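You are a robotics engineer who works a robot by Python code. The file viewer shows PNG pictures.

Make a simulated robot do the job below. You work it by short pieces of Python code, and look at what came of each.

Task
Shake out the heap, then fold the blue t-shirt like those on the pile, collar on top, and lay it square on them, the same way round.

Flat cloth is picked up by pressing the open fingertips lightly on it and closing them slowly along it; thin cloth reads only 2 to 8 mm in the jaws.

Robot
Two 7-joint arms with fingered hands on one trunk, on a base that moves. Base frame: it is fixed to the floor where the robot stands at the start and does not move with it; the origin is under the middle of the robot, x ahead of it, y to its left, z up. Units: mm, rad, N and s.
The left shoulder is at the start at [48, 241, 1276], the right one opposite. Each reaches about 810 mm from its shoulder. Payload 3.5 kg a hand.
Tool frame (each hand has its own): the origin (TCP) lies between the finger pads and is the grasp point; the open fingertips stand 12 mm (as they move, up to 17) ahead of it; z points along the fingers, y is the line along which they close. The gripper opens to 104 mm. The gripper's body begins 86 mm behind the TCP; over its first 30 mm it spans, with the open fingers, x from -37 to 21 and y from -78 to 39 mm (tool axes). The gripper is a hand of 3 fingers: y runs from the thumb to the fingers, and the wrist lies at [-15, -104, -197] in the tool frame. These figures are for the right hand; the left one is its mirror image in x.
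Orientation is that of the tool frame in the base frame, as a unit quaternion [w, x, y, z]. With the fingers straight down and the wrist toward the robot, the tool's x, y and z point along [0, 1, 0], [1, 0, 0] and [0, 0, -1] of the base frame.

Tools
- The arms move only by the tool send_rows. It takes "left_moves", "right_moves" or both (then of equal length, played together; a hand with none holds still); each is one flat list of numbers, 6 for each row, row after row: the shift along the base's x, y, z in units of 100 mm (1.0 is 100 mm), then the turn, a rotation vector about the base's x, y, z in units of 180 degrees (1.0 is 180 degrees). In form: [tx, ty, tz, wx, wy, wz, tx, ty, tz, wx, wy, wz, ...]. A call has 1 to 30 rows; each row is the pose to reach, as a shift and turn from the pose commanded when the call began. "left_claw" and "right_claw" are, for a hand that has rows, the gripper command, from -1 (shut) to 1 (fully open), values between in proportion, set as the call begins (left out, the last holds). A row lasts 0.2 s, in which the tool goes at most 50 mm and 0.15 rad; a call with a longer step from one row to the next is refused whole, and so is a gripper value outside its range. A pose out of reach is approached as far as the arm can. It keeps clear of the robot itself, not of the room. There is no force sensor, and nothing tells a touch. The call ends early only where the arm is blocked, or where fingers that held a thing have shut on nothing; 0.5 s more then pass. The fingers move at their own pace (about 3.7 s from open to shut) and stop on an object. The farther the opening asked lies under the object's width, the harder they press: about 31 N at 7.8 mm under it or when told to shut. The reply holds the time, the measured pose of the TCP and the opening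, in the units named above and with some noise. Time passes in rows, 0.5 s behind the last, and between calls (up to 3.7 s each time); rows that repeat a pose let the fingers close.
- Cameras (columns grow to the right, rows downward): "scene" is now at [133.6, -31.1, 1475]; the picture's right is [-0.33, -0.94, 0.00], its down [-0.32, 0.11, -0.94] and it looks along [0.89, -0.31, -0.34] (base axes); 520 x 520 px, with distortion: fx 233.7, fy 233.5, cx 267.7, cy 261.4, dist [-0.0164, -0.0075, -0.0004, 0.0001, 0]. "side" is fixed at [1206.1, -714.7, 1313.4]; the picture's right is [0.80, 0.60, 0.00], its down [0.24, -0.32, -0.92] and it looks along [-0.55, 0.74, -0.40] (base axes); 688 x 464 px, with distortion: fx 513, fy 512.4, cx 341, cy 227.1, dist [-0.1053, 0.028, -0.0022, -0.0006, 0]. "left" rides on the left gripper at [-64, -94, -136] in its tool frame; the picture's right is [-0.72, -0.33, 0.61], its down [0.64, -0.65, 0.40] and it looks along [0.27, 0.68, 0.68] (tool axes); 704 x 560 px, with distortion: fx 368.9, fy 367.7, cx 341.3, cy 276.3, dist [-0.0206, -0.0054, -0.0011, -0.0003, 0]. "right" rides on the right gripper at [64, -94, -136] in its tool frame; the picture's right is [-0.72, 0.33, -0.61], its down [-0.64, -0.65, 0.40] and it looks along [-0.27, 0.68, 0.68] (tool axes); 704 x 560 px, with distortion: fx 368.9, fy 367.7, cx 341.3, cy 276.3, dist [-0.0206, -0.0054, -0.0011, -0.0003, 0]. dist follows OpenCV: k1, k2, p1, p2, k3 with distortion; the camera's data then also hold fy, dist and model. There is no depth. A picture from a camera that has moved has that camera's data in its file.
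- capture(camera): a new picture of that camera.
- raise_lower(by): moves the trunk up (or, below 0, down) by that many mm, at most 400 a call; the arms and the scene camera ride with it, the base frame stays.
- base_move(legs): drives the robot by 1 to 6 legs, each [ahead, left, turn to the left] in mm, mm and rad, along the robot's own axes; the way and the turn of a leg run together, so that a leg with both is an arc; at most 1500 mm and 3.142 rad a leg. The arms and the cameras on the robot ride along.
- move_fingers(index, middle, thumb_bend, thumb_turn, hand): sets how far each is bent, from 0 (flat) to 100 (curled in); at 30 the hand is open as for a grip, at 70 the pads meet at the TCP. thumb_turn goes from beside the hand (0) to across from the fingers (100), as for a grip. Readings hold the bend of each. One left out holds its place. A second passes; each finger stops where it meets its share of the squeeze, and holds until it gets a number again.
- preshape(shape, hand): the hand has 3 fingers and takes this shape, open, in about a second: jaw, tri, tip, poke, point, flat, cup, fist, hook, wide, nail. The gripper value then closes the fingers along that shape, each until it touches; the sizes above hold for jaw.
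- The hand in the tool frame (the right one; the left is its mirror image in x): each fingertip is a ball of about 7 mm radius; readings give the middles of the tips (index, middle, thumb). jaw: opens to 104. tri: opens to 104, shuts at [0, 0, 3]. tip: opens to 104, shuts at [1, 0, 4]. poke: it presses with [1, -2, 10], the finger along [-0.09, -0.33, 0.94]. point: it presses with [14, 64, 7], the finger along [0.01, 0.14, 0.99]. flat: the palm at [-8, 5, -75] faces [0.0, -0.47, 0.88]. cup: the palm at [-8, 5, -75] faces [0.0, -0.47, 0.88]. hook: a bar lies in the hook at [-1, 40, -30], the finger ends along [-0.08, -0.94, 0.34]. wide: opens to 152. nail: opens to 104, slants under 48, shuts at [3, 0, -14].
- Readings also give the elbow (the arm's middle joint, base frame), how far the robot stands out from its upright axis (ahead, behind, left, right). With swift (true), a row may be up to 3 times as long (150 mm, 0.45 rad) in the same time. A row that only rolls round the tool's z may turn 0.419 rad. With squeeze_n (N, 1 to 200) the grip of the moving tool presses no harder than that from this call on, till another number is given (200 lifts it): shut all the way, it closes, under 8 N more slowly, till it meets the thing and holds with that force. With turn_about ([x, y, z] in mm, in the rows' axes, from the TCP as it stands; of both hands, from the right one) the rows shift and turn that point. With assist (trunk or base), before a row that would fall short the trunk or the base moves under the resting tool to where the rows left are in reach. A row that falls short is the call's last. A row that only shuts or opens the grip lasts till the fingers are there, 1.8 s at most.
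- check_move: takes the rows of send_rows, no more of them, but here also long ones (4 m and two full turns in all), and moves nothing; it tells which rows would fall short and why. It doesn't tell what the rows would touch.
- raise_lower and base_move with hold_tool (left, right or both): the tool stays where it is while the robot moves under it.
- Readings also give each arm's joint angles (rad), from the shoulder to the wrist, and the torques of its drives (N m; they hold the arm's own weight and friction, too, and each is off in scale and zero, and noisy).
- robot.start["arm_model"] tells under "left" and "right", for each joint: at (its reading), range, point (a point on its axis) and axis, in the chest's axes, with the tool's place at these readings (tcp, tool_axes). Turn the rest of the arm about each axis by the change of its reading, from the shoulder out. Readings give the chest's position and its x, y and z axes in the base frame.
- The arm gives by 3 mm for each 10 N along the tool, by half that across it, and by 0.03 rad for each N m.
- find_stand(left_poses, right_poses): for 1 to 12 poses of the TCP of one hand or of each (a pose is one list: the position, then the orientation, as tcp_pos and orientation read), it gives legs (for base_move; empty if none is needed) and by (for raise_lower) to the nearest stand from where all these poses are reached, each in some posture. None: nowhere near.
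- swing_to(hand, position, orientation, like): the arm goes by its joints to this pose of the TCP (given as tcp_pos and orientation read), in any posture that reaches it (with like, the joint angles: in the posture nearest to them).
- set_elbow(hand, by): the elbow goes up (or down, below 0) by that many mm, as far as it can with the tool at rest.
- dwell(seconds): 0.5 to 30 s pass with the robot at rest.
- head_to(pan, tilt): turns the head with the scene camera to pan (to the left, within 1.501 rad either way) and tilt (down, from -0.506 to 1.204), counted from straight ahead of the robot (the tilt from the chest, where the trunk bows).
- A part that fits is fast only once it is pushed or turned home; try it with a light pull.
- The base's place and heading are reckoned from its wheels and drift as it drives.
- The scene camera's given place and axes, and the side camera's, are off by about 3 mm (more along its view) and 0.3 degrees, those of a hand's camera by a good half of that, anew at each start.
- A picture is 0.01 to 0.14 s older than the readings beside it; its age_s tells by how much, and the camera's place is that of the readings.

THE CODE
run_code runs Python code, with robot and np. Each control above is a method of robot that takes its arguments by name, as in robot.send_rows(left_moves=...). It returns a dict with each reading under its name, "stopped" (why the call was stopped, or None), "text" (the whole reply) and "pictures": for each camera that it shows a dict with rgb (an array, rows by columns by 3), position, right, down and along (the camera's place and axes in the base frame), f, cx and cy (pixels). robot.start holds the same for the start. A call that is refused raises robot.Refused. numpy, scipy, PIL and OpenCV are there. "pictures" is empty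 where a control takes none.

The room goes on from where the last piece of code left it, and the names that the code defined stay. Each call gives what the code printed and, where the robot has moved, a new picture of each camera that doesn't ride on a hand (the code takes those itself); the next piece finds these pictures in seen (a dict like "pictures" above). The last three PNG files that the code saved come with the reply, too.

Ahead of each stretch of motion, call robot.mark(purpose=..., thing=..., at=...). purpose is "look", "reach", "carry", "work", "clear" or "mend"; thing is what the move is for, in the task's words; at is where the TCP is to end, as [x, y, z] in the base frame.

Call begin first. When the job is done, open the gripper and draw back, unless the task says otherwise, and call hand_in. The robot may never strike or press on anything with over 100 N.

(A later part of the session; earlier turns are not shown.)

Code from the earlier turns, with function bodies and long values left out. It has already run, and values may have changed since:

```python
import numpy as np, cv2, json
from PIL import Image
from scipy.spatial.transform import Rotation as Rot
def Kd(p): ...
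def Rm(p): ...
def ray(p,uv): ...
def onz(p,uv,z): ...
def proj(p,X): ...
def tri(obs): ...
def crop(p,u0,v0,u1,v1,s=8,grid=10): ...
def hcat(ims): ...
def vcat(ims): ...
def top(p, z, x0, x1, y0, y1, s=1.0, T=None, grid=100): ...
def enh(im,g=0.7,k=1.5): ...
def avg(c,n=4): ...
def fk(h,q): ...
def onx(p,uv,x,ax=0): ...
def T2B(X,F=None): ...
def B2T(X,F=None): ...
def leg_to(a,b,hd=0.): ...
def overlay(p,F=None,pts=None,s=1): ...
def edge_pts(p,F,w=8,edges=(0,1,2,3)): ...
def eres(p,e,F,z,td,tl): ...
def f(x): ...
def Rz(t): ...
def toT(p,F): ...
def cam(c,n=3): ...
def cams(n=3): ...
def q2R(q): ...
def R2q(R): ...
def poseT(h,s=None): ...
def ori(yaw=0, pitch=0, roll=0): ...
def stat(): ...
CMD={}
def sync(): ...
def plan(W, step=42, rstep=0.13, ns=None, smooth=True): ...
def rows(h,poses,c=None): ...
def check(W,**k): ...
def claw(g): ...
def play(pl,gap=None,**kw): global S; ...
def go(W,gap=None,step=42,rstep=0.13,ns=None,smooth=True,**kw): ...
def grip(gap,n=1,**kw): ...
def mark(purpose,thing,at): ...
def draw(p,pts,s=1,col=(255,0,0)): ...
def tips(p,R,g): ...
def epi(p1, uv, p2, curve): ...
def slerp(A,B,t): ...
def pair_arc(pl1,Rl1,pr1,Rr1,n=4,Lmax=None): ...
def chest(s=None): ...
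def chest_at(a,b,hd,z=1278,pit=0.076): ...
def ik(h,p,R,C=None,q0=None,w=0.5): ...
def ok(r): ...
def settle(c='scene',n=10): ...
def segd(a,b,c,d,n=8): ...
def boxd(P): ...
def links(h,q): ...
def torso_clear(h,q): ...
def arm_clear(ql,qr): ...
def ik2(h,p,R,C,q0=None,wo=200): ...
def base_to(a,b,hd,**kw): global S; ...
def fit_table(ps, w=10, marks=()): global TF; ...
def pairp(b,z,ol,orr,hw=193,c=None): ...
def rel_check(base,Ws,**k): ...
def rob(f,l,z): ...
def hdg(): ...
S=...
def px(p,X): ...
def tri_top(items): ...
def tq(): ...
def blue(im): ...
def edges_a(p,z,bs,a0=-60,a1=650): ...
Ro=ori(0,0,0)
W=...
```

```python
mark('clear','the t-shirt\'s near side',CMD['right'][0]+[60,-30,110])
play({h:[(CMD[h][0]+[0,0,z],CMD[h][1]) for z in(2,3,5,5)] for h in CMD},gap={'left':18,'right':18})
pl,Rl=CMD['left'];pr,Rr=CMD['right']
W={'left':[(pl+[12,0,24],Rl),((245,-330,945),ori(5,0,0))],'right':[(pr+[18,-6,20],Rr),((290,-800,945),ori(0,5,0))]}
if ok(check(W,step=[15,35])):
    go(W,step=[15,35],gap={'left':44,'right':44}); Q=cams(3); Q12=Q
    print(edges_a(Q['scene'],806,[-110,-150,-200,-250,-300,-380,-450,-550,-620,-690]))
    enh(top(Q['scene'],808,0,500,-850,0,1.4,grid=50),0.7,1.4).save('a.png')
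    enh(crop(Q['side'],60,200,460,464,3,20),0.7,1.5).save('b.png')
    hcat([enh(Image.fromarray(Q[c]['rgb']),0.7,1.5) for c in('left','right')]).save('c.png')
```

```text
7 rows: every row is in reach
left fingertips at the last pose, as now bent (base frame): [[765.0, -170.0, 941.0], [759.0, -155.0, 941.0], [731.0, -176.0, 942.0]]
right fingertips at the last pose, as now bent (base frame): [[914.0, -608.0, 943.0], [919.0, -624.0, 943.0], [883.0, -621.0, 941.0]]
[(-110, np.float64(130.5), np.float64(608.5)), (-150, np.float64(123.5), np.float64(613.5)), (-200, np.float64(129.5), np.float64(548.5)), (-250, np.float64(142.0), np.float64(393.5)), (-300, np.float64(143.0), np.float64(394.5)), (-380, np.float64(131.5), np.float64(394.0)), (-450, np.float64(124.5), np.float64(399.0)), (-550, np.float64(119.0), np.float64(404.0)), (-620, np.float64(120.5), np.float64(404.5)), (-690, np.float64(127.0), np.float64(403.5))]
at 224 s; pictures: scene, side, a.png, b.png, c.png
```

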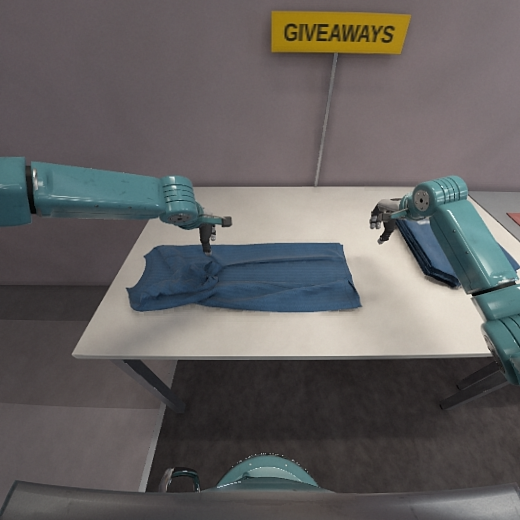

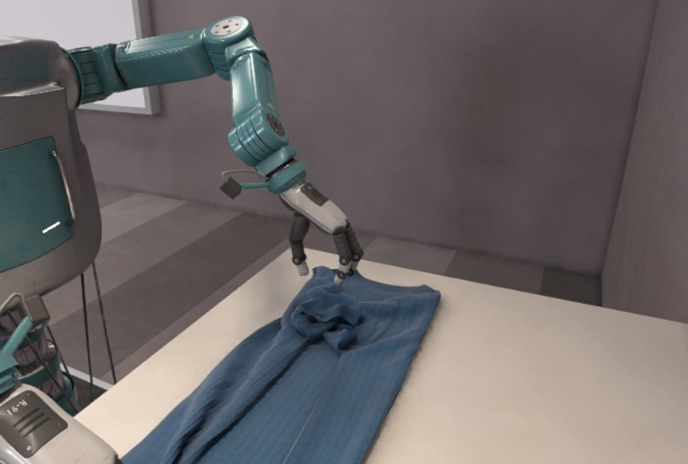

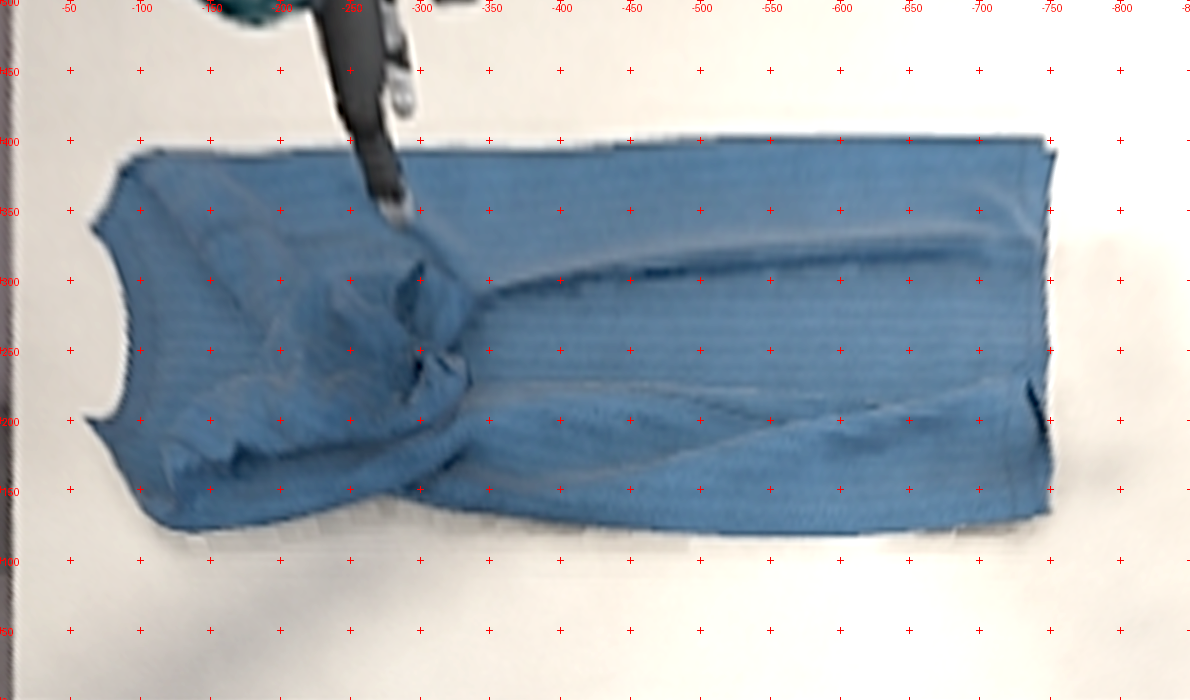

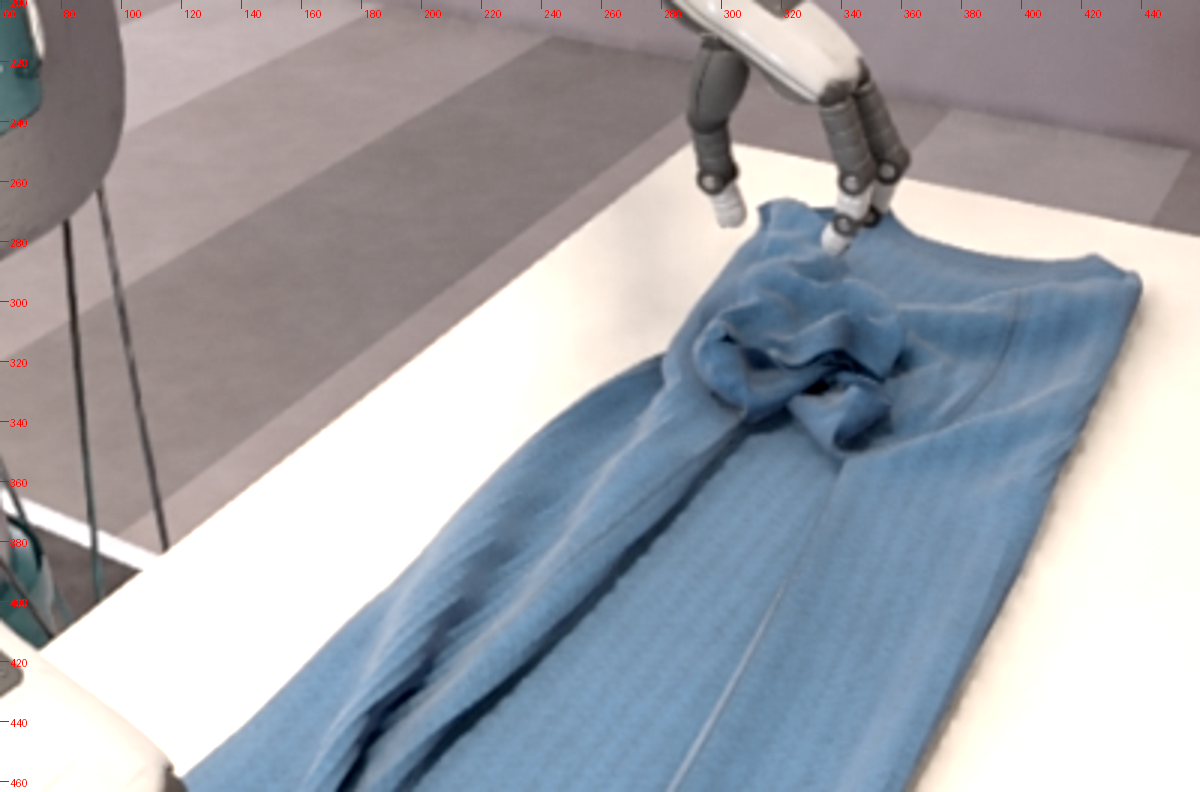

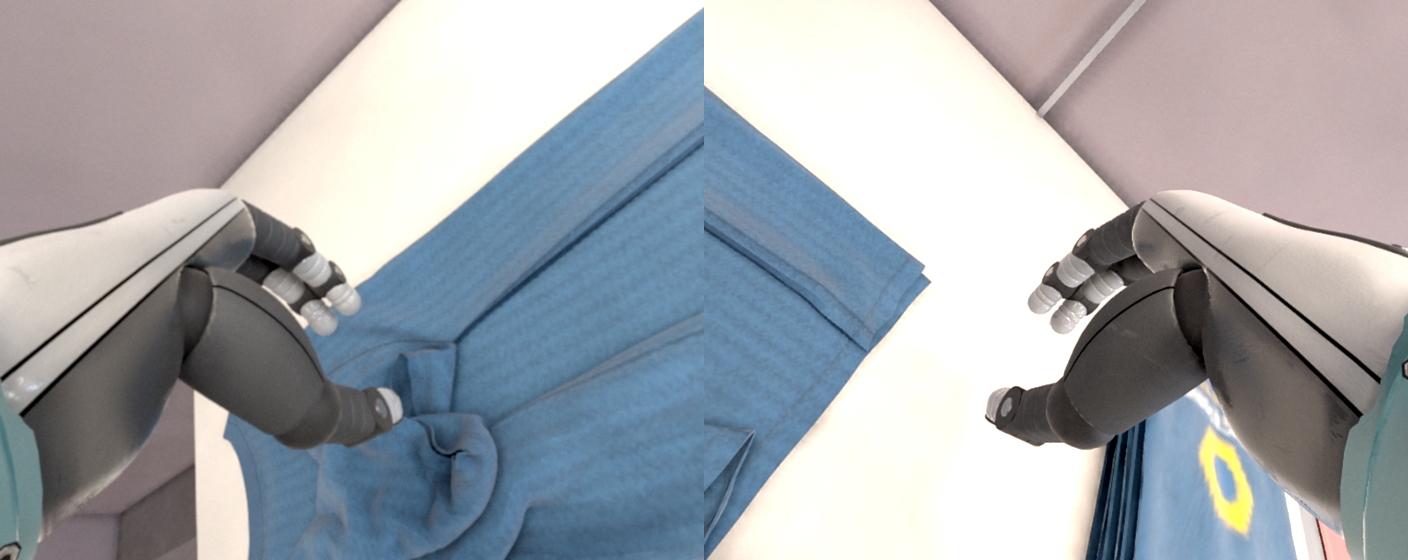

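```python
print('cuff',tri([(Q['side'],(298,309)),(Q['left'],(455,453))]))
print('near corner',tri([(Q['side'],(319,266)),(Q['scene'],px(Q['scene'],(165,-118,808)))]),tri([(Q['side'],(319,266)),(Q['scene'],px(Q['scene'],(135,-108,808)))]))
print('far corner',tri([(Q['side'],(439,291)),(Q['scene'],px(Q['scene'],(380,-88,808)))]))
print('collar',tri([(Q['side'],(424,284)),(Q['scene'],px(Q['scene'],(337,-66,808)))]))
enh(crop(Q['scene'],120,238,180,318,10),0.7,1.5).save('a.png')
enh(top(Q['side'],810,80,430,-260,-20,3,grid=20),0.7,1.4).save('b.png')
GL=np.array([152,-112,812.]);GR=np.array([368,-106,812.])
def rel_ok(base,W,**k): return ok(rel_check(base,W,**k))
S1={'left':[(GL+[0,0,100],ori(75,0,0)),(GL,ori(80,0,0)),(GL+[0,-150,160],ori(70,5,0)),(GL+[0,-295,300],ori(58,12,-5))],
    'right':[(GR+[0,0,100],ori(65,5,0)),(GR,ori(68,0,0)),(GR+[0,-150,160],ori(68,10,0)),(GR+[0,-300,300],ori(68,25,0))]}
rel_check((-215,-610,65),S1)
S2={'left':[S1['left'][-1],((152,-570,980),ori(68,25,0)),((152,-730,835),ori(70,30,0))],'right':[(S1['right'][-1][0],ori(68,35,0)),((368,-570,980),ori(72,38,0)),((368,-735,835),ori(78,42,0))]}
rel_check((-215,-1010,65),S2)
```

```text
cuff (array([ 204.1, -325.1,  862.3]), [1.0069258370720202, 1.0069258370719043])
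near corner (array([ 144.9, -136.5,  837.3]), [0.8191285415135571, 0.8191285415135319]) (array([ 130.3, -112.2,  820. ]), [3.6743523498085082, 3.67435234980849])
far corner (array([378.9, -88.4, 810.2]), [1.08465355035636, 1.0846535503564783])
collar (array([341.9, -62.1, 803.9]), [0.6692897449064249, 0.6692897449064692])
24 rows: left hand would fall short: row 10, 11, 12, 13, 14, 15, 21, 22, 23, 24 (row 10: joint 2 at its end (1 is at the shoulder); short by 6.0 mm and 0.0 rad; no clear posture reaches the last pose from here; it does with the base -71.0 mm ahead and -71.0 to the left; it does with the tool turned by [-0.262, -0.035, -0.052] rad about the base axes; with assist the robot looks for a place from which the rows are in reach)
left fingertips at the last pose, as now bent (base frame): [[594.0, -631.0, 1115.0], [593.0, -614.0, 1113.0], [536.0, -633.0, 1103.0]]
right fingertips at the last pose, as now bent (base frame): [[725.0, -783.0, 1121.0], [730.0, -799.0, 1121.0], [675.0, -804.0, 1097.0]]
23 rows: left hand would fall short: row 21, 22, 23 (row 21: joint 2 at its end (1 is at the shoulder); short by 20.0 mm and 0.0 rad; no clear posture reaches the last pose from here; it does with the base -71.0 mm ahead and -71.0 to the left; it does with the tool turned by [-0.209, -0.07, -0.122] rad about the base axes; with assist the robot looks for a place from which the rows are in reach)
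left fingertips at the last pose, as now bent (base frame): [[653.0, -578.0, 846.0], [647.0, -562.0, 846.0], [602.0, -588.0, 818.0]]
right fingertips at the last pose, as now bent (base frame): [[775.0, -736.0, 852.0], [782.0, -752.0, 852.0], [737.0, -762.0, 813.0]]
at 224 s; pictures: scene, side, a.png, b.png
```

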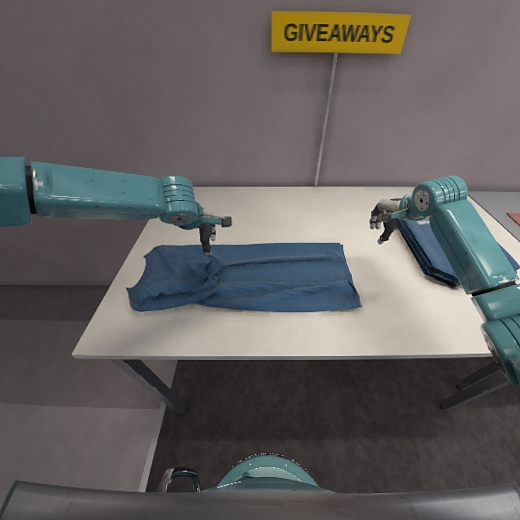

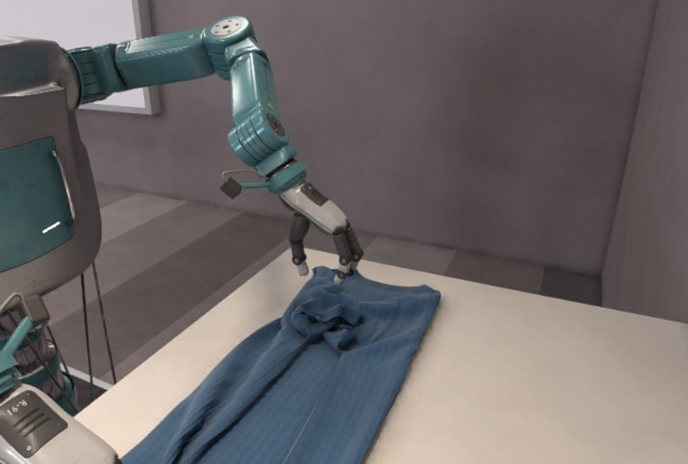

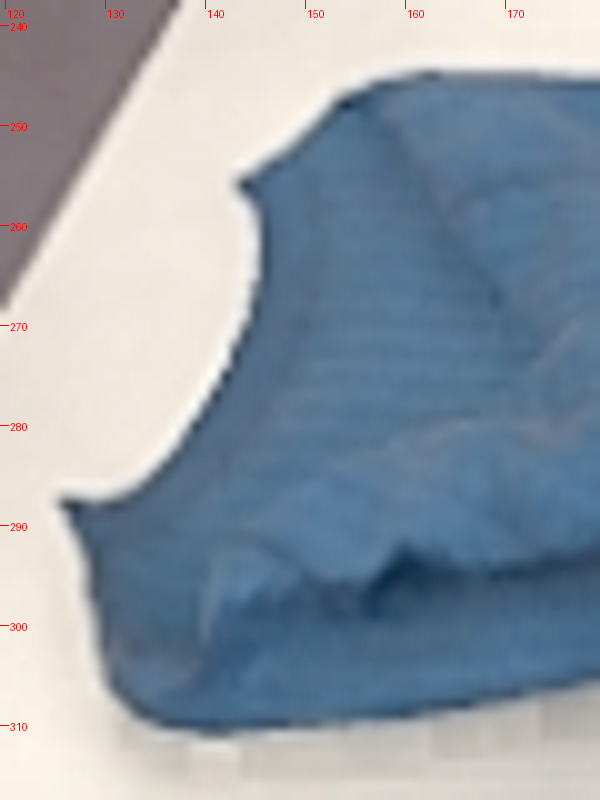

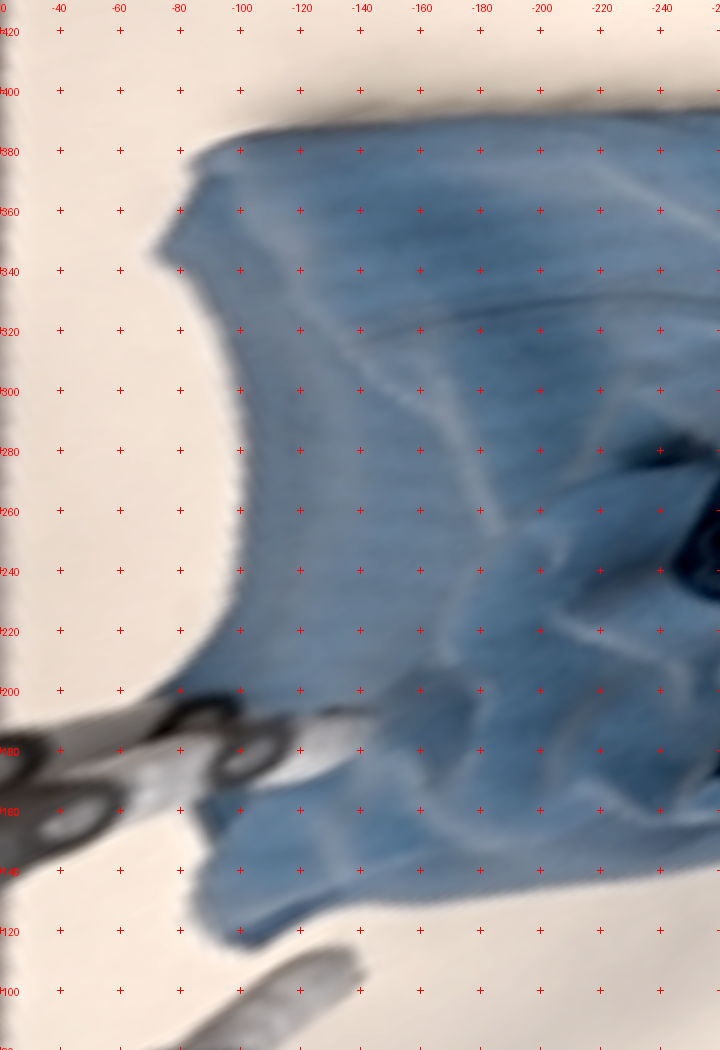

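```python
def tilt(R,deg): return Rot.from_rotvec([np.radians(deg),0,0]).as_matrix()@R
import io,contextlib
def quiet(base,W):
    with contextlib.redirect_stdout(io.StringIO()): r=rel_check(base,W)
    t=r['text'].split('left fingertips')[0].strip()
    return t[:330]
def strokes(yl,yr):
    S1={'left':[(GL+[0,0,100],ori(yl,0,0)),(GL,ori(yl,0,0)),(GL+[0,-150,160],tilt(ori(yl+5,0,0),8)),(GL+[0,-295,300],tilt(ori(yl+10,0,0),18))],
    'right':[(GR+[0,0,100],ori(yr,8,0)),(GR,ori(yr,0,0)),(GR+[0,-150,160],tilt(ori(yr,0,0),10)),(GR+[0,-300,300],tilt(ori(yr,0,0),22))]}
    S2={'left':[S1['left'][-1],((152,-570,980),tilt(ori(yl+15,0,0),28)),((152,-730,835),tilt(ori(yl+20,0,0),35))],'right':[S1['right'][-1],((368,-570,980),tilt(ori(yr+10,0,0),32)),((368,-735,835),tilt(ori(yr+15,0,0),40))]}
    return S1,S2
for phi,b1,b2 in((35,-440,-900),(45,-500,-930),(55,-560,-970)):
    S1,S2=strokes(-40,55)
    print(phi,'1',quiet((-215,b1,phi),S1)); print(phi,'2',quiet((-215,b2,phi),S2))
```

```text
35 1 every row is in reach
35 2 right hand would fall short: row 10, 11, 12, 13, 14, 15, 16, 17, 18, 19, 20, 21 (row 10: the arm is stretched; short by 10.0 mm and 0.017 rad; another posture of the arm reaches the last pose; with assist the robot looks for a place from which the rows are in reach)
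45 1 every row is in reach
45 2 right hand would fall short: row 11, 12, 13, 14, 15, 16, 17 (row 11: the arm is stretched; short by 7.0 mm and 0.017 rad; another posture of the arm reaches the last pose; with assist the robot looks for a place from which the rows are in reach)
55 1 left hand would fall short: row 16, 17, 18 (row 16: the arm is stretched; short by 29.0 mm and 0.0 rad; another posture of the arm reaches the last pose; with assist the robot looks for a place from which the rows are in reach)
55 2 left hand would fall short: row 15 (row 15: the arm is stretched; short by 9.0 mm and 0.087 rad; another posture of the arm reaches the last pose; with assist the robot looks for a place from which the rows are in reach)
at 224 s; pictures: scene, side
```

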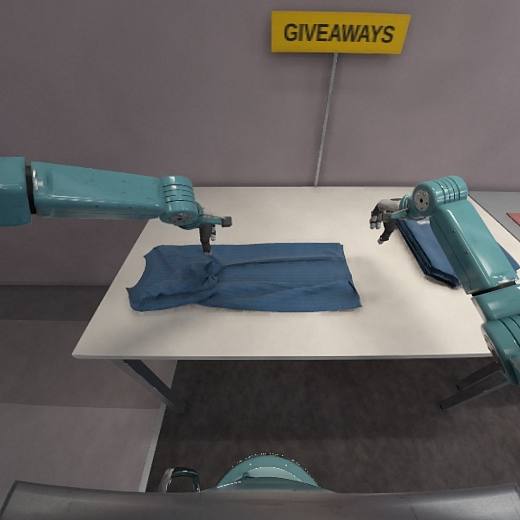

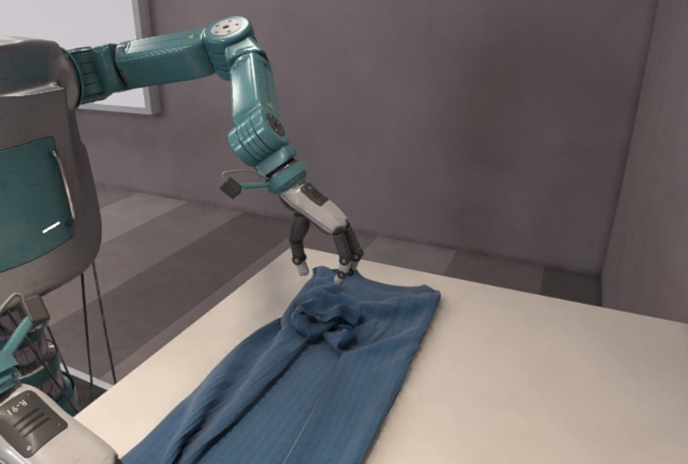

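```python
mark('reach','the t-shirt\'s shoulders',GR)
base_to(-215,-445,36)
Q=cams(1); fit_table([Q['scene']['raw']],w=14); stat()
RL=ori(-42,0,0);RR=ori(55,0,0)
GL=np.array([143,-117,811.5]);GR=np.array([370,-103,812.])
W={'left':[(GL+[0,30,105],ori(-30,0,0)),(GL+[0,0,52],RL)],'right':[(GR+[15,-35,105],ori(52,4,0)),(GR+[0,0,42],RR)]}
if ok(check({'left':W['left']+[(GL,RL)],'right':W['right']+[(GR,RR)]})):
    go(W,step=[40,28],gap={'left':48,'right':42}); stat(); Q=cams(1)
    hcat([enh(draw(Q['left'],tips(GL,RL,48)),0.7,1.5),enh(draw(Q['right'],tips(GR,RR,42)),0.7,1.5)]).save('a.png')
```

```text
leg [171.249, -9.95, 0.625]
table [427.5  94.  240.9] n [[66, 18, 0, 23]] med 0.05 base shift [1.9 0.8] dth 0.47
t 226.7 stopped None base [-213.  -443.4] 36.0 chest [-175.2 -415.7 1207.6] pitch 0.081 -0.126
left [199.9  51.3 945.4] z [0.0, 0.0, -1.0] y [0.76, 0.66, 0.0] gap 42.9 q [1.92, 0.46, -2.12, 1.5, 1.11, -0.9, 1.4] tq [15.1, 0.76, 5.79, -2.06, -0.24, 0.11, 0.15] elb [-141.8   45.1 1252. ]
right [ 512.7 -302.8  945.6] z [0.07, 0.05, -1.0] y [0.8, 0.59, 0.09] gap 42.9 q [0.98, 0.51, -0.44, 1.31, 0.54, -1.25, 0.25] tq [12.87, 3.51, 4.04, 4.52, 0.03, 0.67, 0.1] elb [ 241.3 -579.3 1048. ]
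14 rows: every row is in reach
left fingertips at the last pose, as now bent (base frame): [[617.0, -5.0, 807.0], [625.0, 10.0, 807.0], [567.0, 28.0, 808.0]]
right fingertips at the last pose, as now bent (base frame): [[816.0, 112.0, 808.0], [832.0, 106.0, 808.0], [801.0, 55.0, 809.0]]
t 230.4 stopped None base [-212.7 -443.2] 36.0 chest [-174.8 -415.1 1207.8] pitch 0.081 -0.126
left [ 142.2 -117.3  863.3] z [-0.0, -0.0, -1.0] y [0.74, -0.67, -0.0] gap 46.9 q [1.69, 0.53, -2.05, 1.64, 1.84, -0.48, -0.47] tq [14.22, 2.0, 6.02, -0.19, 0.39, 0.64, 0.11] elb [-155.5   56.7 1190. ]
right [ 370.3 -102.4  853.6] z [0.0, -0.0, -1.0] y [0.57, 0.82, -0.0] gap 42.5 q [1.07, 0.04, -0.68, 0.89, 0.45, -1.04, 0.18] tq [14.09, -0.82, 2.64, 4.72, 0.03, 0.5, 0.08] elb [ 186.9 -440.3 1046. ]
at 230 s; pictures: scene, side, a.png
```

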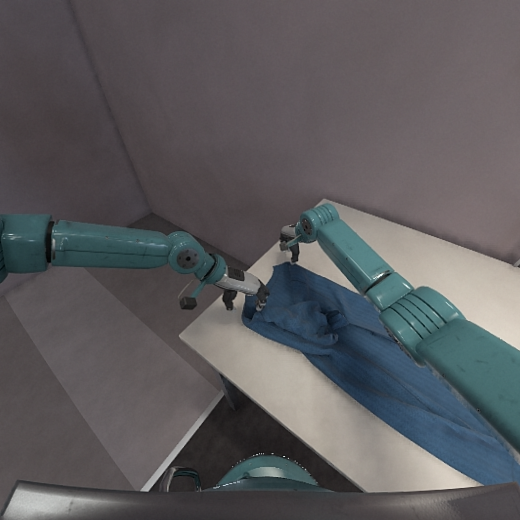

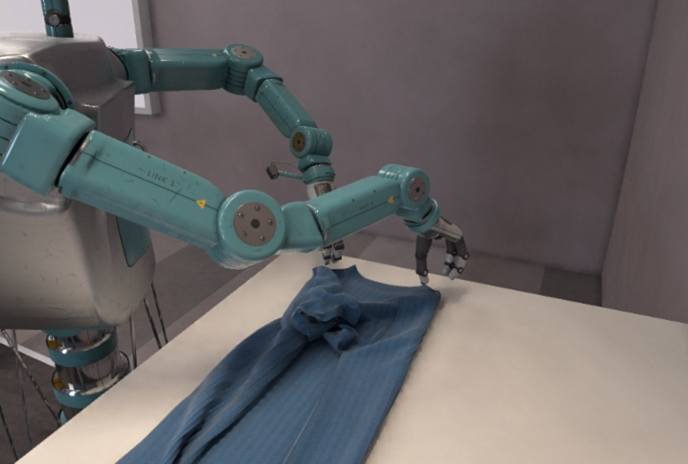

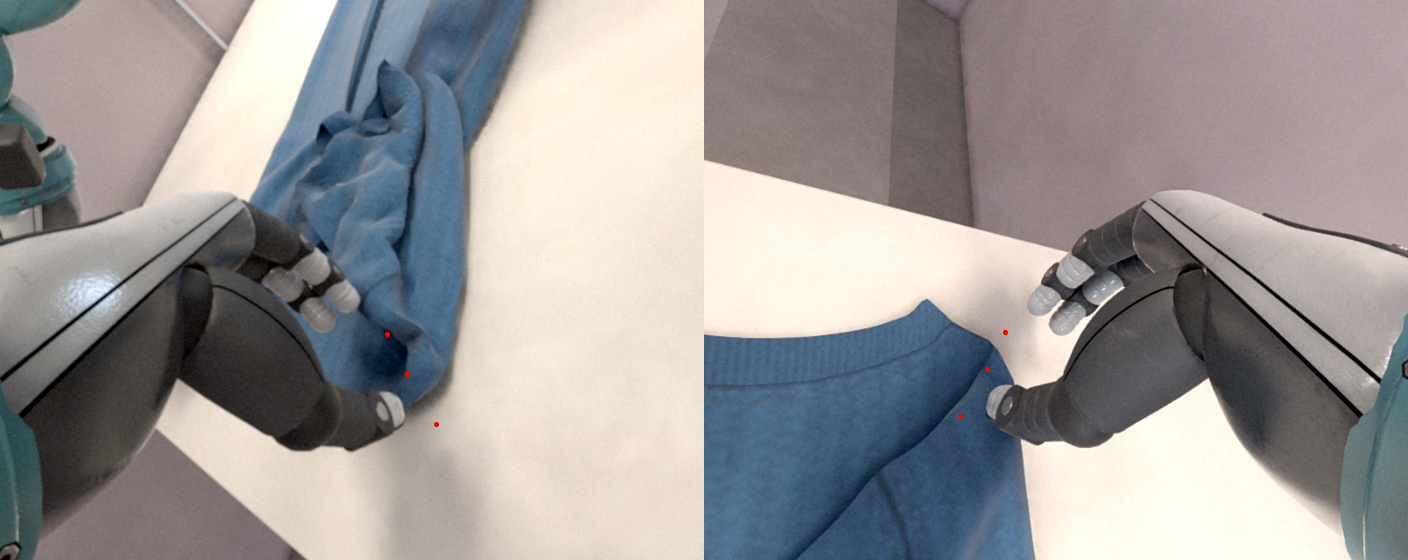

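```python
GL=np.array([146,-120,813.]);GR=np.array([369,-104,812.5])
go({'left':[(GL+[0,0,12],RL),(GL,RL)],'right':[(GR+[0,0,10],RR),(GR,RR)]},ns=[2,1]); tq()
play({'left':[(GL+RL[:,1]*min(i+1,8)*1.0,RL) for i in range(10)],'right':[(GR-RR[:,1]*min(i+1,7)*1.0,RR) for i in range(10)]},gap={'left':0,'right':0}); tq()
if max(S['left_finger_gap'],S['right_finger_gap'])>5: grip({'left':0,'right':0}); tq()
mark('work','fold the t-shirt in half, collar on top',(368,-735,835))
pl=CMD['left'][0];pr=CMD['right'][0]; print(pl,pr)
W={'left':[(pl+[-2,-15,28],RL),(pl+[-4,-85,100],tilt(ori(-40,0,0),6))],'right':[(pr+[2,-15,28],RR),(pr+[4,-90,100],tilt(ori(55,0,0),8))]}
go(W,step=[15,26]); Q=cams(1)
hcat([enh(Image.fromarray(Q[c]['rgb']),0.7,1.5) for c in('left','right')]).save('c.png')
```

```text
z [np.float64(815.0), np.float64(815.0)] gap [46.9, 42.7] tq [11.87, 1.13, 5.08, -0.48, 0.41, 0.22, 0.0] [12.58, -1.4, 2.05, 3.34, 0.07, 0.29, 0.0]
  z [np.float64(816.2), np.float64(815.5)] gap [0.0, 0.0] tq [11.46, 2.04, 3.14, -0.24, 0.15, -0.44, 0.01] [11.47, 0.29, 2.03, 2.99, -0.1, 0.27, -0.04]
[ 151.9 -125.4  813. ] [ 365.  -109.7  812.5]
at 236 s; pictures: scene, side, c.png
```

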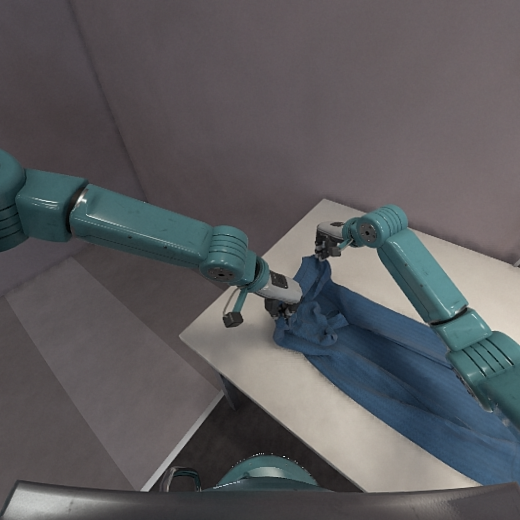

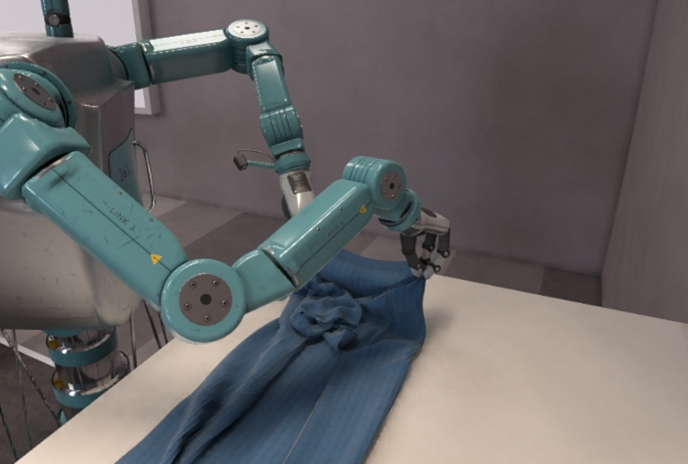

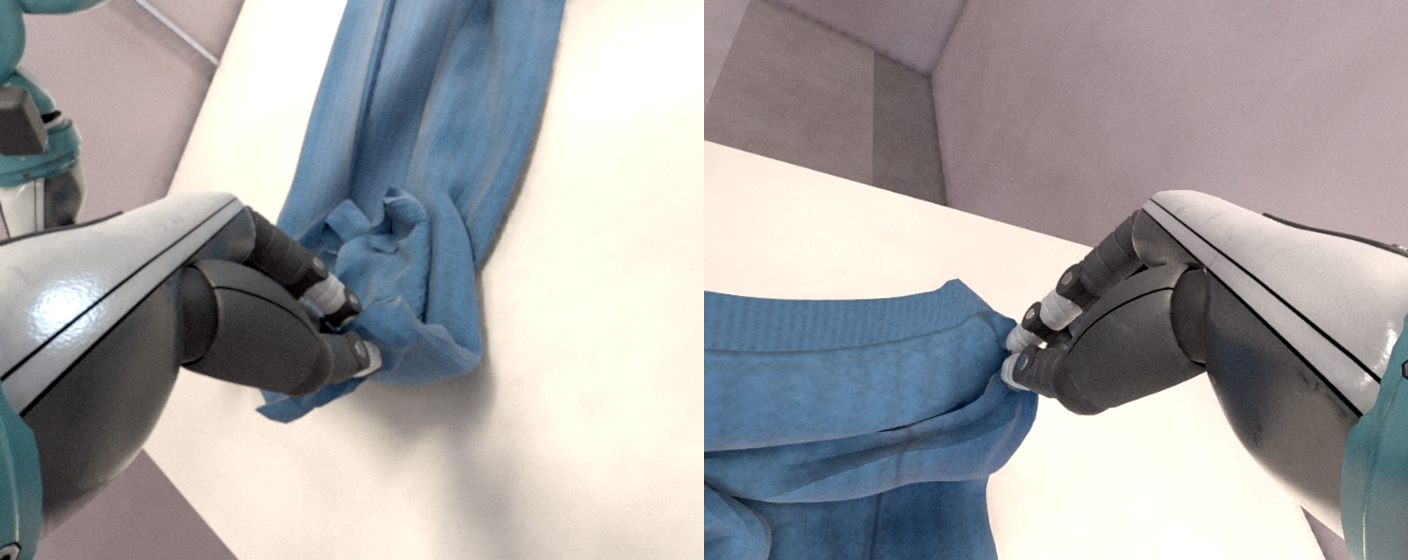

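```python
Q=cams(3)
enh(crop(Q['scene'],250,220,380,370,7),0.7,1.5).save('a.png')
enh(crop(Q['left'],240,170,510,440,4,20),0.7,1.5).save('b.png')
print('far tip',tri([(Q['scene'],(303,257)),(Q['right'],(255,280))]))
for h in('left','right'): print(proj(Q['scene'],CMD[h][0]))
```

```text
far tip (array([ 338.1, -164. ,  907.9]), [0.010175607372943355, 0.010175607372929356])
[[278.4 313. ]]
[[320.  254.8]]
at 236 s; pictures: a.png, b.png
```

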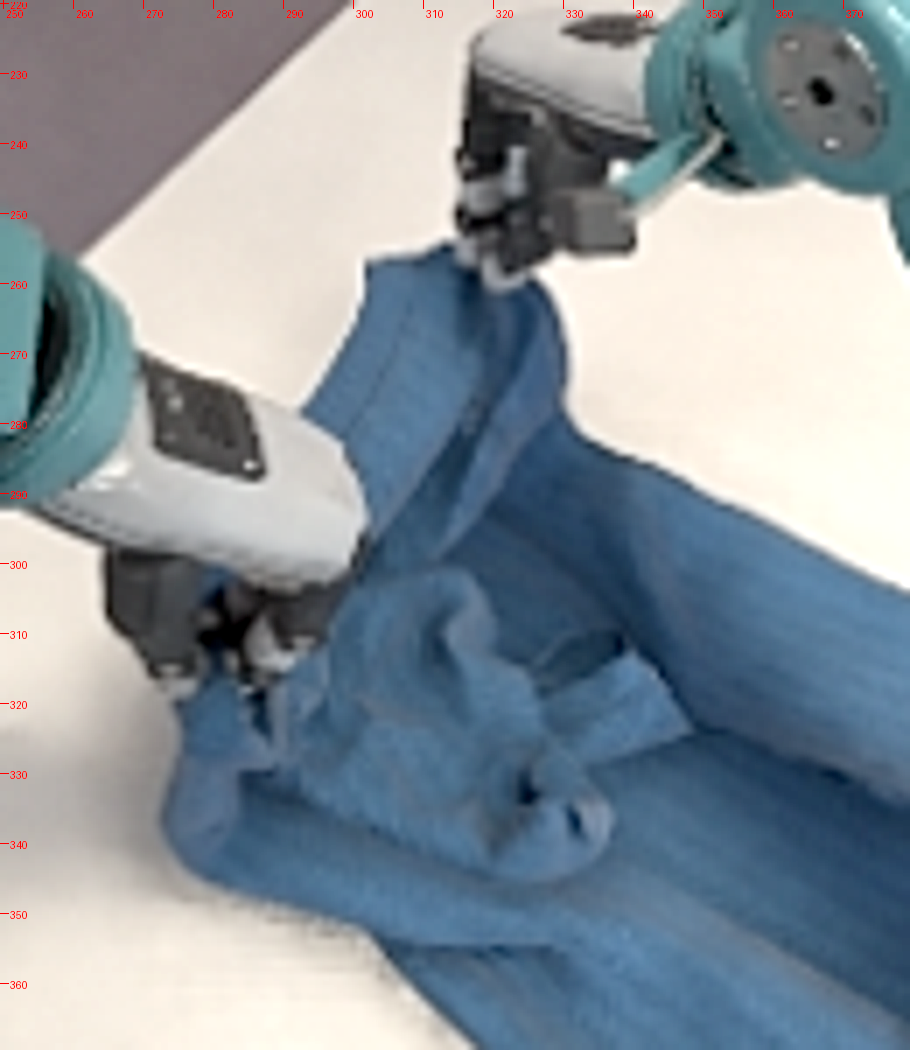

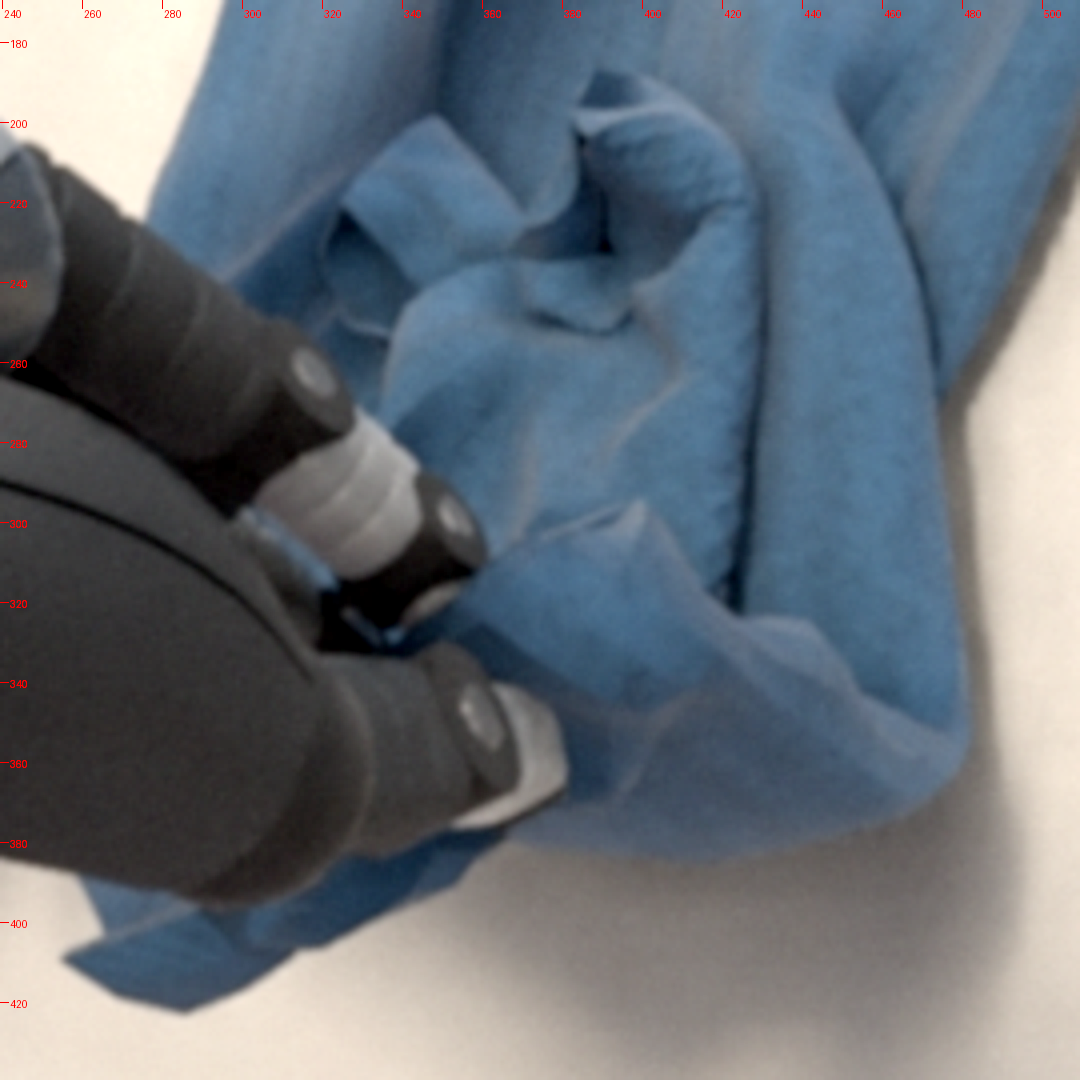

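```python
W={'left':[((148,-310,1012),tilt(ori(-32,0,0),14)),((148,-415,1110),tilt(ori(-22,0,0),24))],
   'right':[((371,-305,1012),tilt(ori(60,0,0),18)),((372,-410,1116),tilt(ori(65,0,0),30))]}
if ok(check(W,step=30)):
    go(W,step=30); stat(); Q=cams(1)
    enh(crop(Q['scene'],220,150,520,500,3,20),0.7,1.5).save('a.png')
    hcat([enh(Image.fromarray(Q[c]['rgb']),0.7,1.5) for c in('left','right')]).save('c.png')
    for phi,b2 in((36,-850),(42,-880)):
      for tl in(45,60):
        S2={'left':[CMD['left'],((150,-570,985),tilt(ori(-10,0,0),38)),((150,-725,840),tilt(ori(0,0,0),tl))],'right':[CMD['right'],((374,-570,985),tilt(ori(72,0,0),42)),((376,-735,840),tilt(ori(80,0,0),tl))]}
        print(phi,b2,tl,quiet((-215,b2,phi),S2))
```

```text
10 rows: every row is in reach
left fingertips at the last pose, as now bent (base frame): [[676.0, -280.0, 1102.0], [672.0, -262.0, 1109.0], [665.0, -273.0, 1108.0]]
right fingertips at the last pose, as now bent (base frame): [[881.0, -211.0, 1114.0], [897.0, -216.0, 1110.0], [883.0, -224.0, 1108.0]]
t 238.9 stopped None base [-212.7 -443.2] 36.0 chest [-174.6 -415.1 1207.9] pitch 0.081 -0.126
left [ 147.1 -414.8 1109.9] z [-0.0, 0.41, -0.91] y [0.93, -0.34, -0.16] gap 0.0 q [2.29, -0.37, -1.55, 1.62, 1.5, -1.36, 0.93] tq [8.55, 7.46, 5.61, -2.49, -0.09, 0.09, 0.11] elb [ -39.5 -188.  1357. ]
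right [ 372.4 -408.8 1115.8] z [0.0, 0.5, -0.87] y [0.42, 0.78, 0.45] gap 0.0 q [0.48, 0.92, 0.24, 2.01, 1.48, -1.26, -0.03] tq [7.93, 9.1, 4.48, 1.62, 0.04, 0.9, 0.07] elb [ 196.9 -743.5 1048. ]
36 -850 45 every row is in reach
36 -850 60 left hand would fall short: row 30 (row 30: the arm would meet the robot's body; short by 20.0 mm and 0.035 rad; no clear posture reaches the last pose from here; it does with the base -71.0 mm ahead and -71.0 to the left; it does with the tool turned by [0.035, -0.122, -0.227] rad about the base axes; with assist the robot look
42 -880 45 every row is in reach
42 -880 60 left hand would fall short: row 30 (row 30: the arm would meet the robot's body; short by 18.0 mm and 0.035 rad; no clear posture reaches the last pose from here; it does with the base -71.0 mm ahead and -71.0 to the left; it does with the tool turned by [0.017, -0.122, -0.227] rad about the base axes; with assist the robot look
at 241 s; pictures: scene, side, a.png, c.png
```

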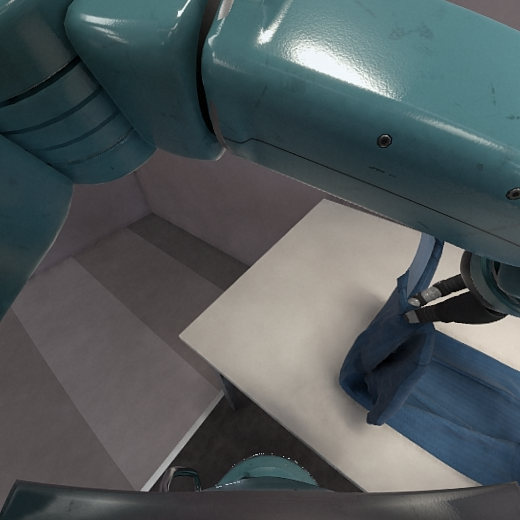

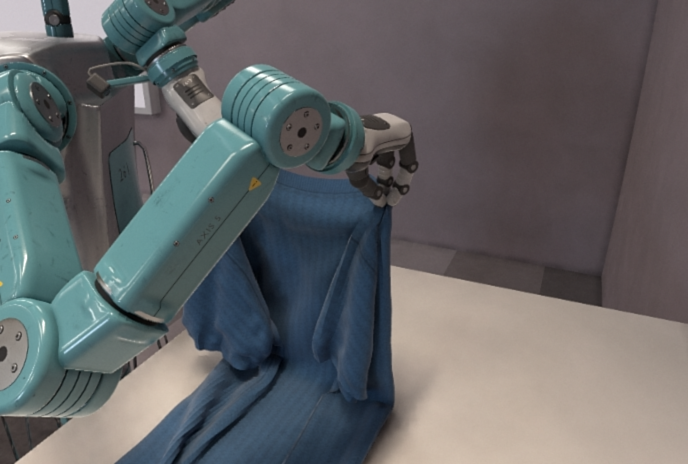

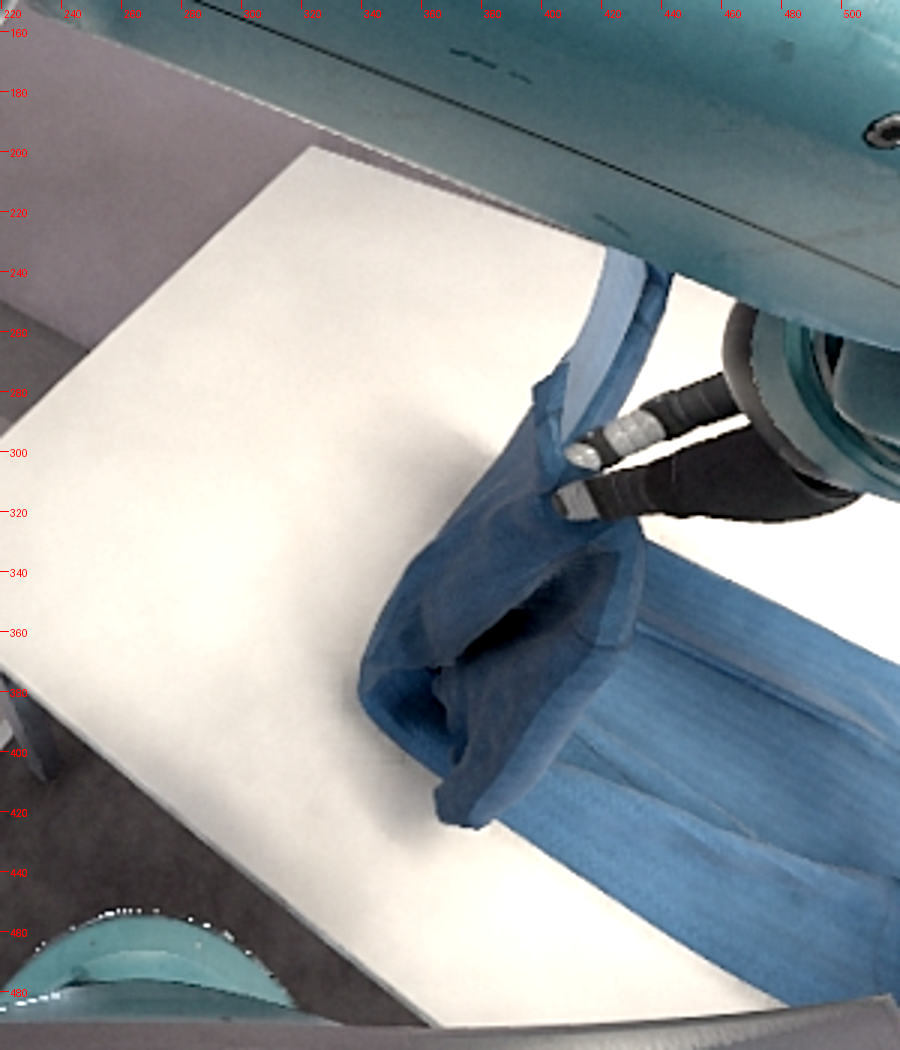

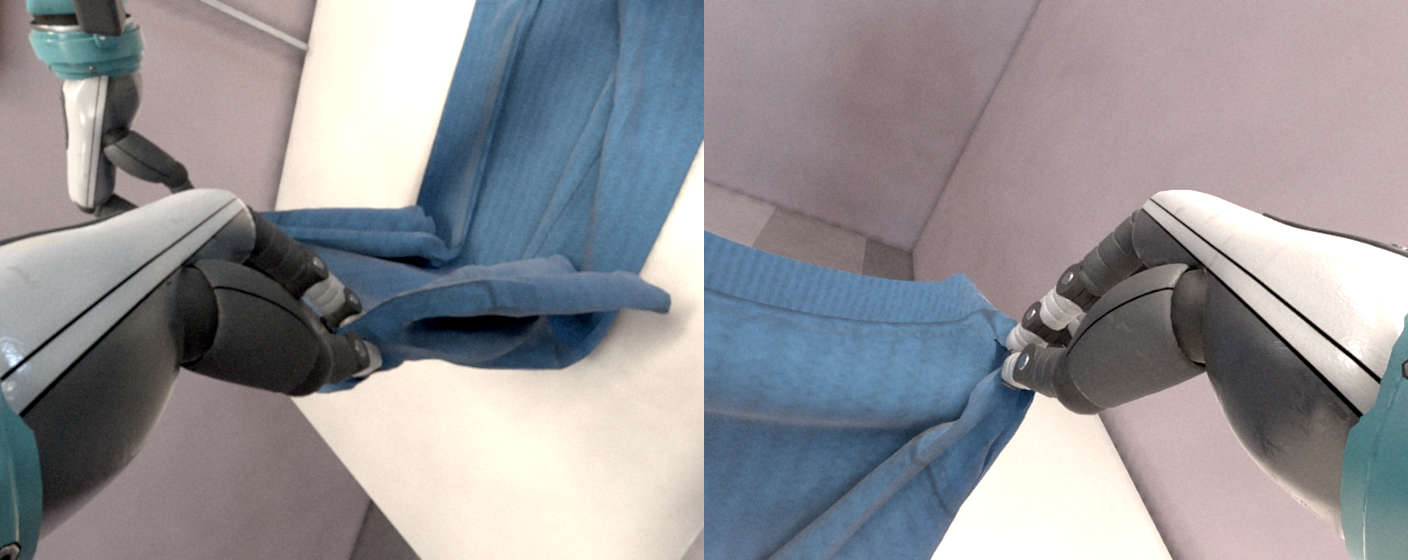

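```python
Q=cams(3)
print('T',tri([(Q['scene'],(376,425)),(Q['left'],(670,309))]),tri([(Q['scene'],(363,418)),(Q['left'],(668,293))]))
print('S',tri([(Q['scene'],(430,366)),(Q['left'],(492,283))]))
for X in[(60,-440,900),(100,-440,900),(140,-440,900)]: print(X,proj(Q['side'],X),proj(Q['left'],X))
enh(crop(Q['side'],160,170,420,440,4,20),0.7,1.6).save('a.png')
enh(crop(Q['left'],300,180,704,400,3,20),0.7,1.6).save('b.png')
```

```text
T (array([  78.4, -460.2,  887.3]), [2.273552652191439, 2.2735526521913805]) (array([ 103.5, -459.4,  789.7]), [4.459681157328785, 4.459681157328782])
S (array([ 122.1, -459.4, 1056.2]), [0.8737202997147626, 0.873720299714871])
(60, -440, 900) [[179.2 302.6]] [[688.8 349.1]]
(100, -440, 900) [[199.9 308.7]] [[622.  321.9]]
(140, -440, 900) [[221.5 315. ]] [[566.8 299.6]]
at 243 s; pictures: a.png, b.png
```

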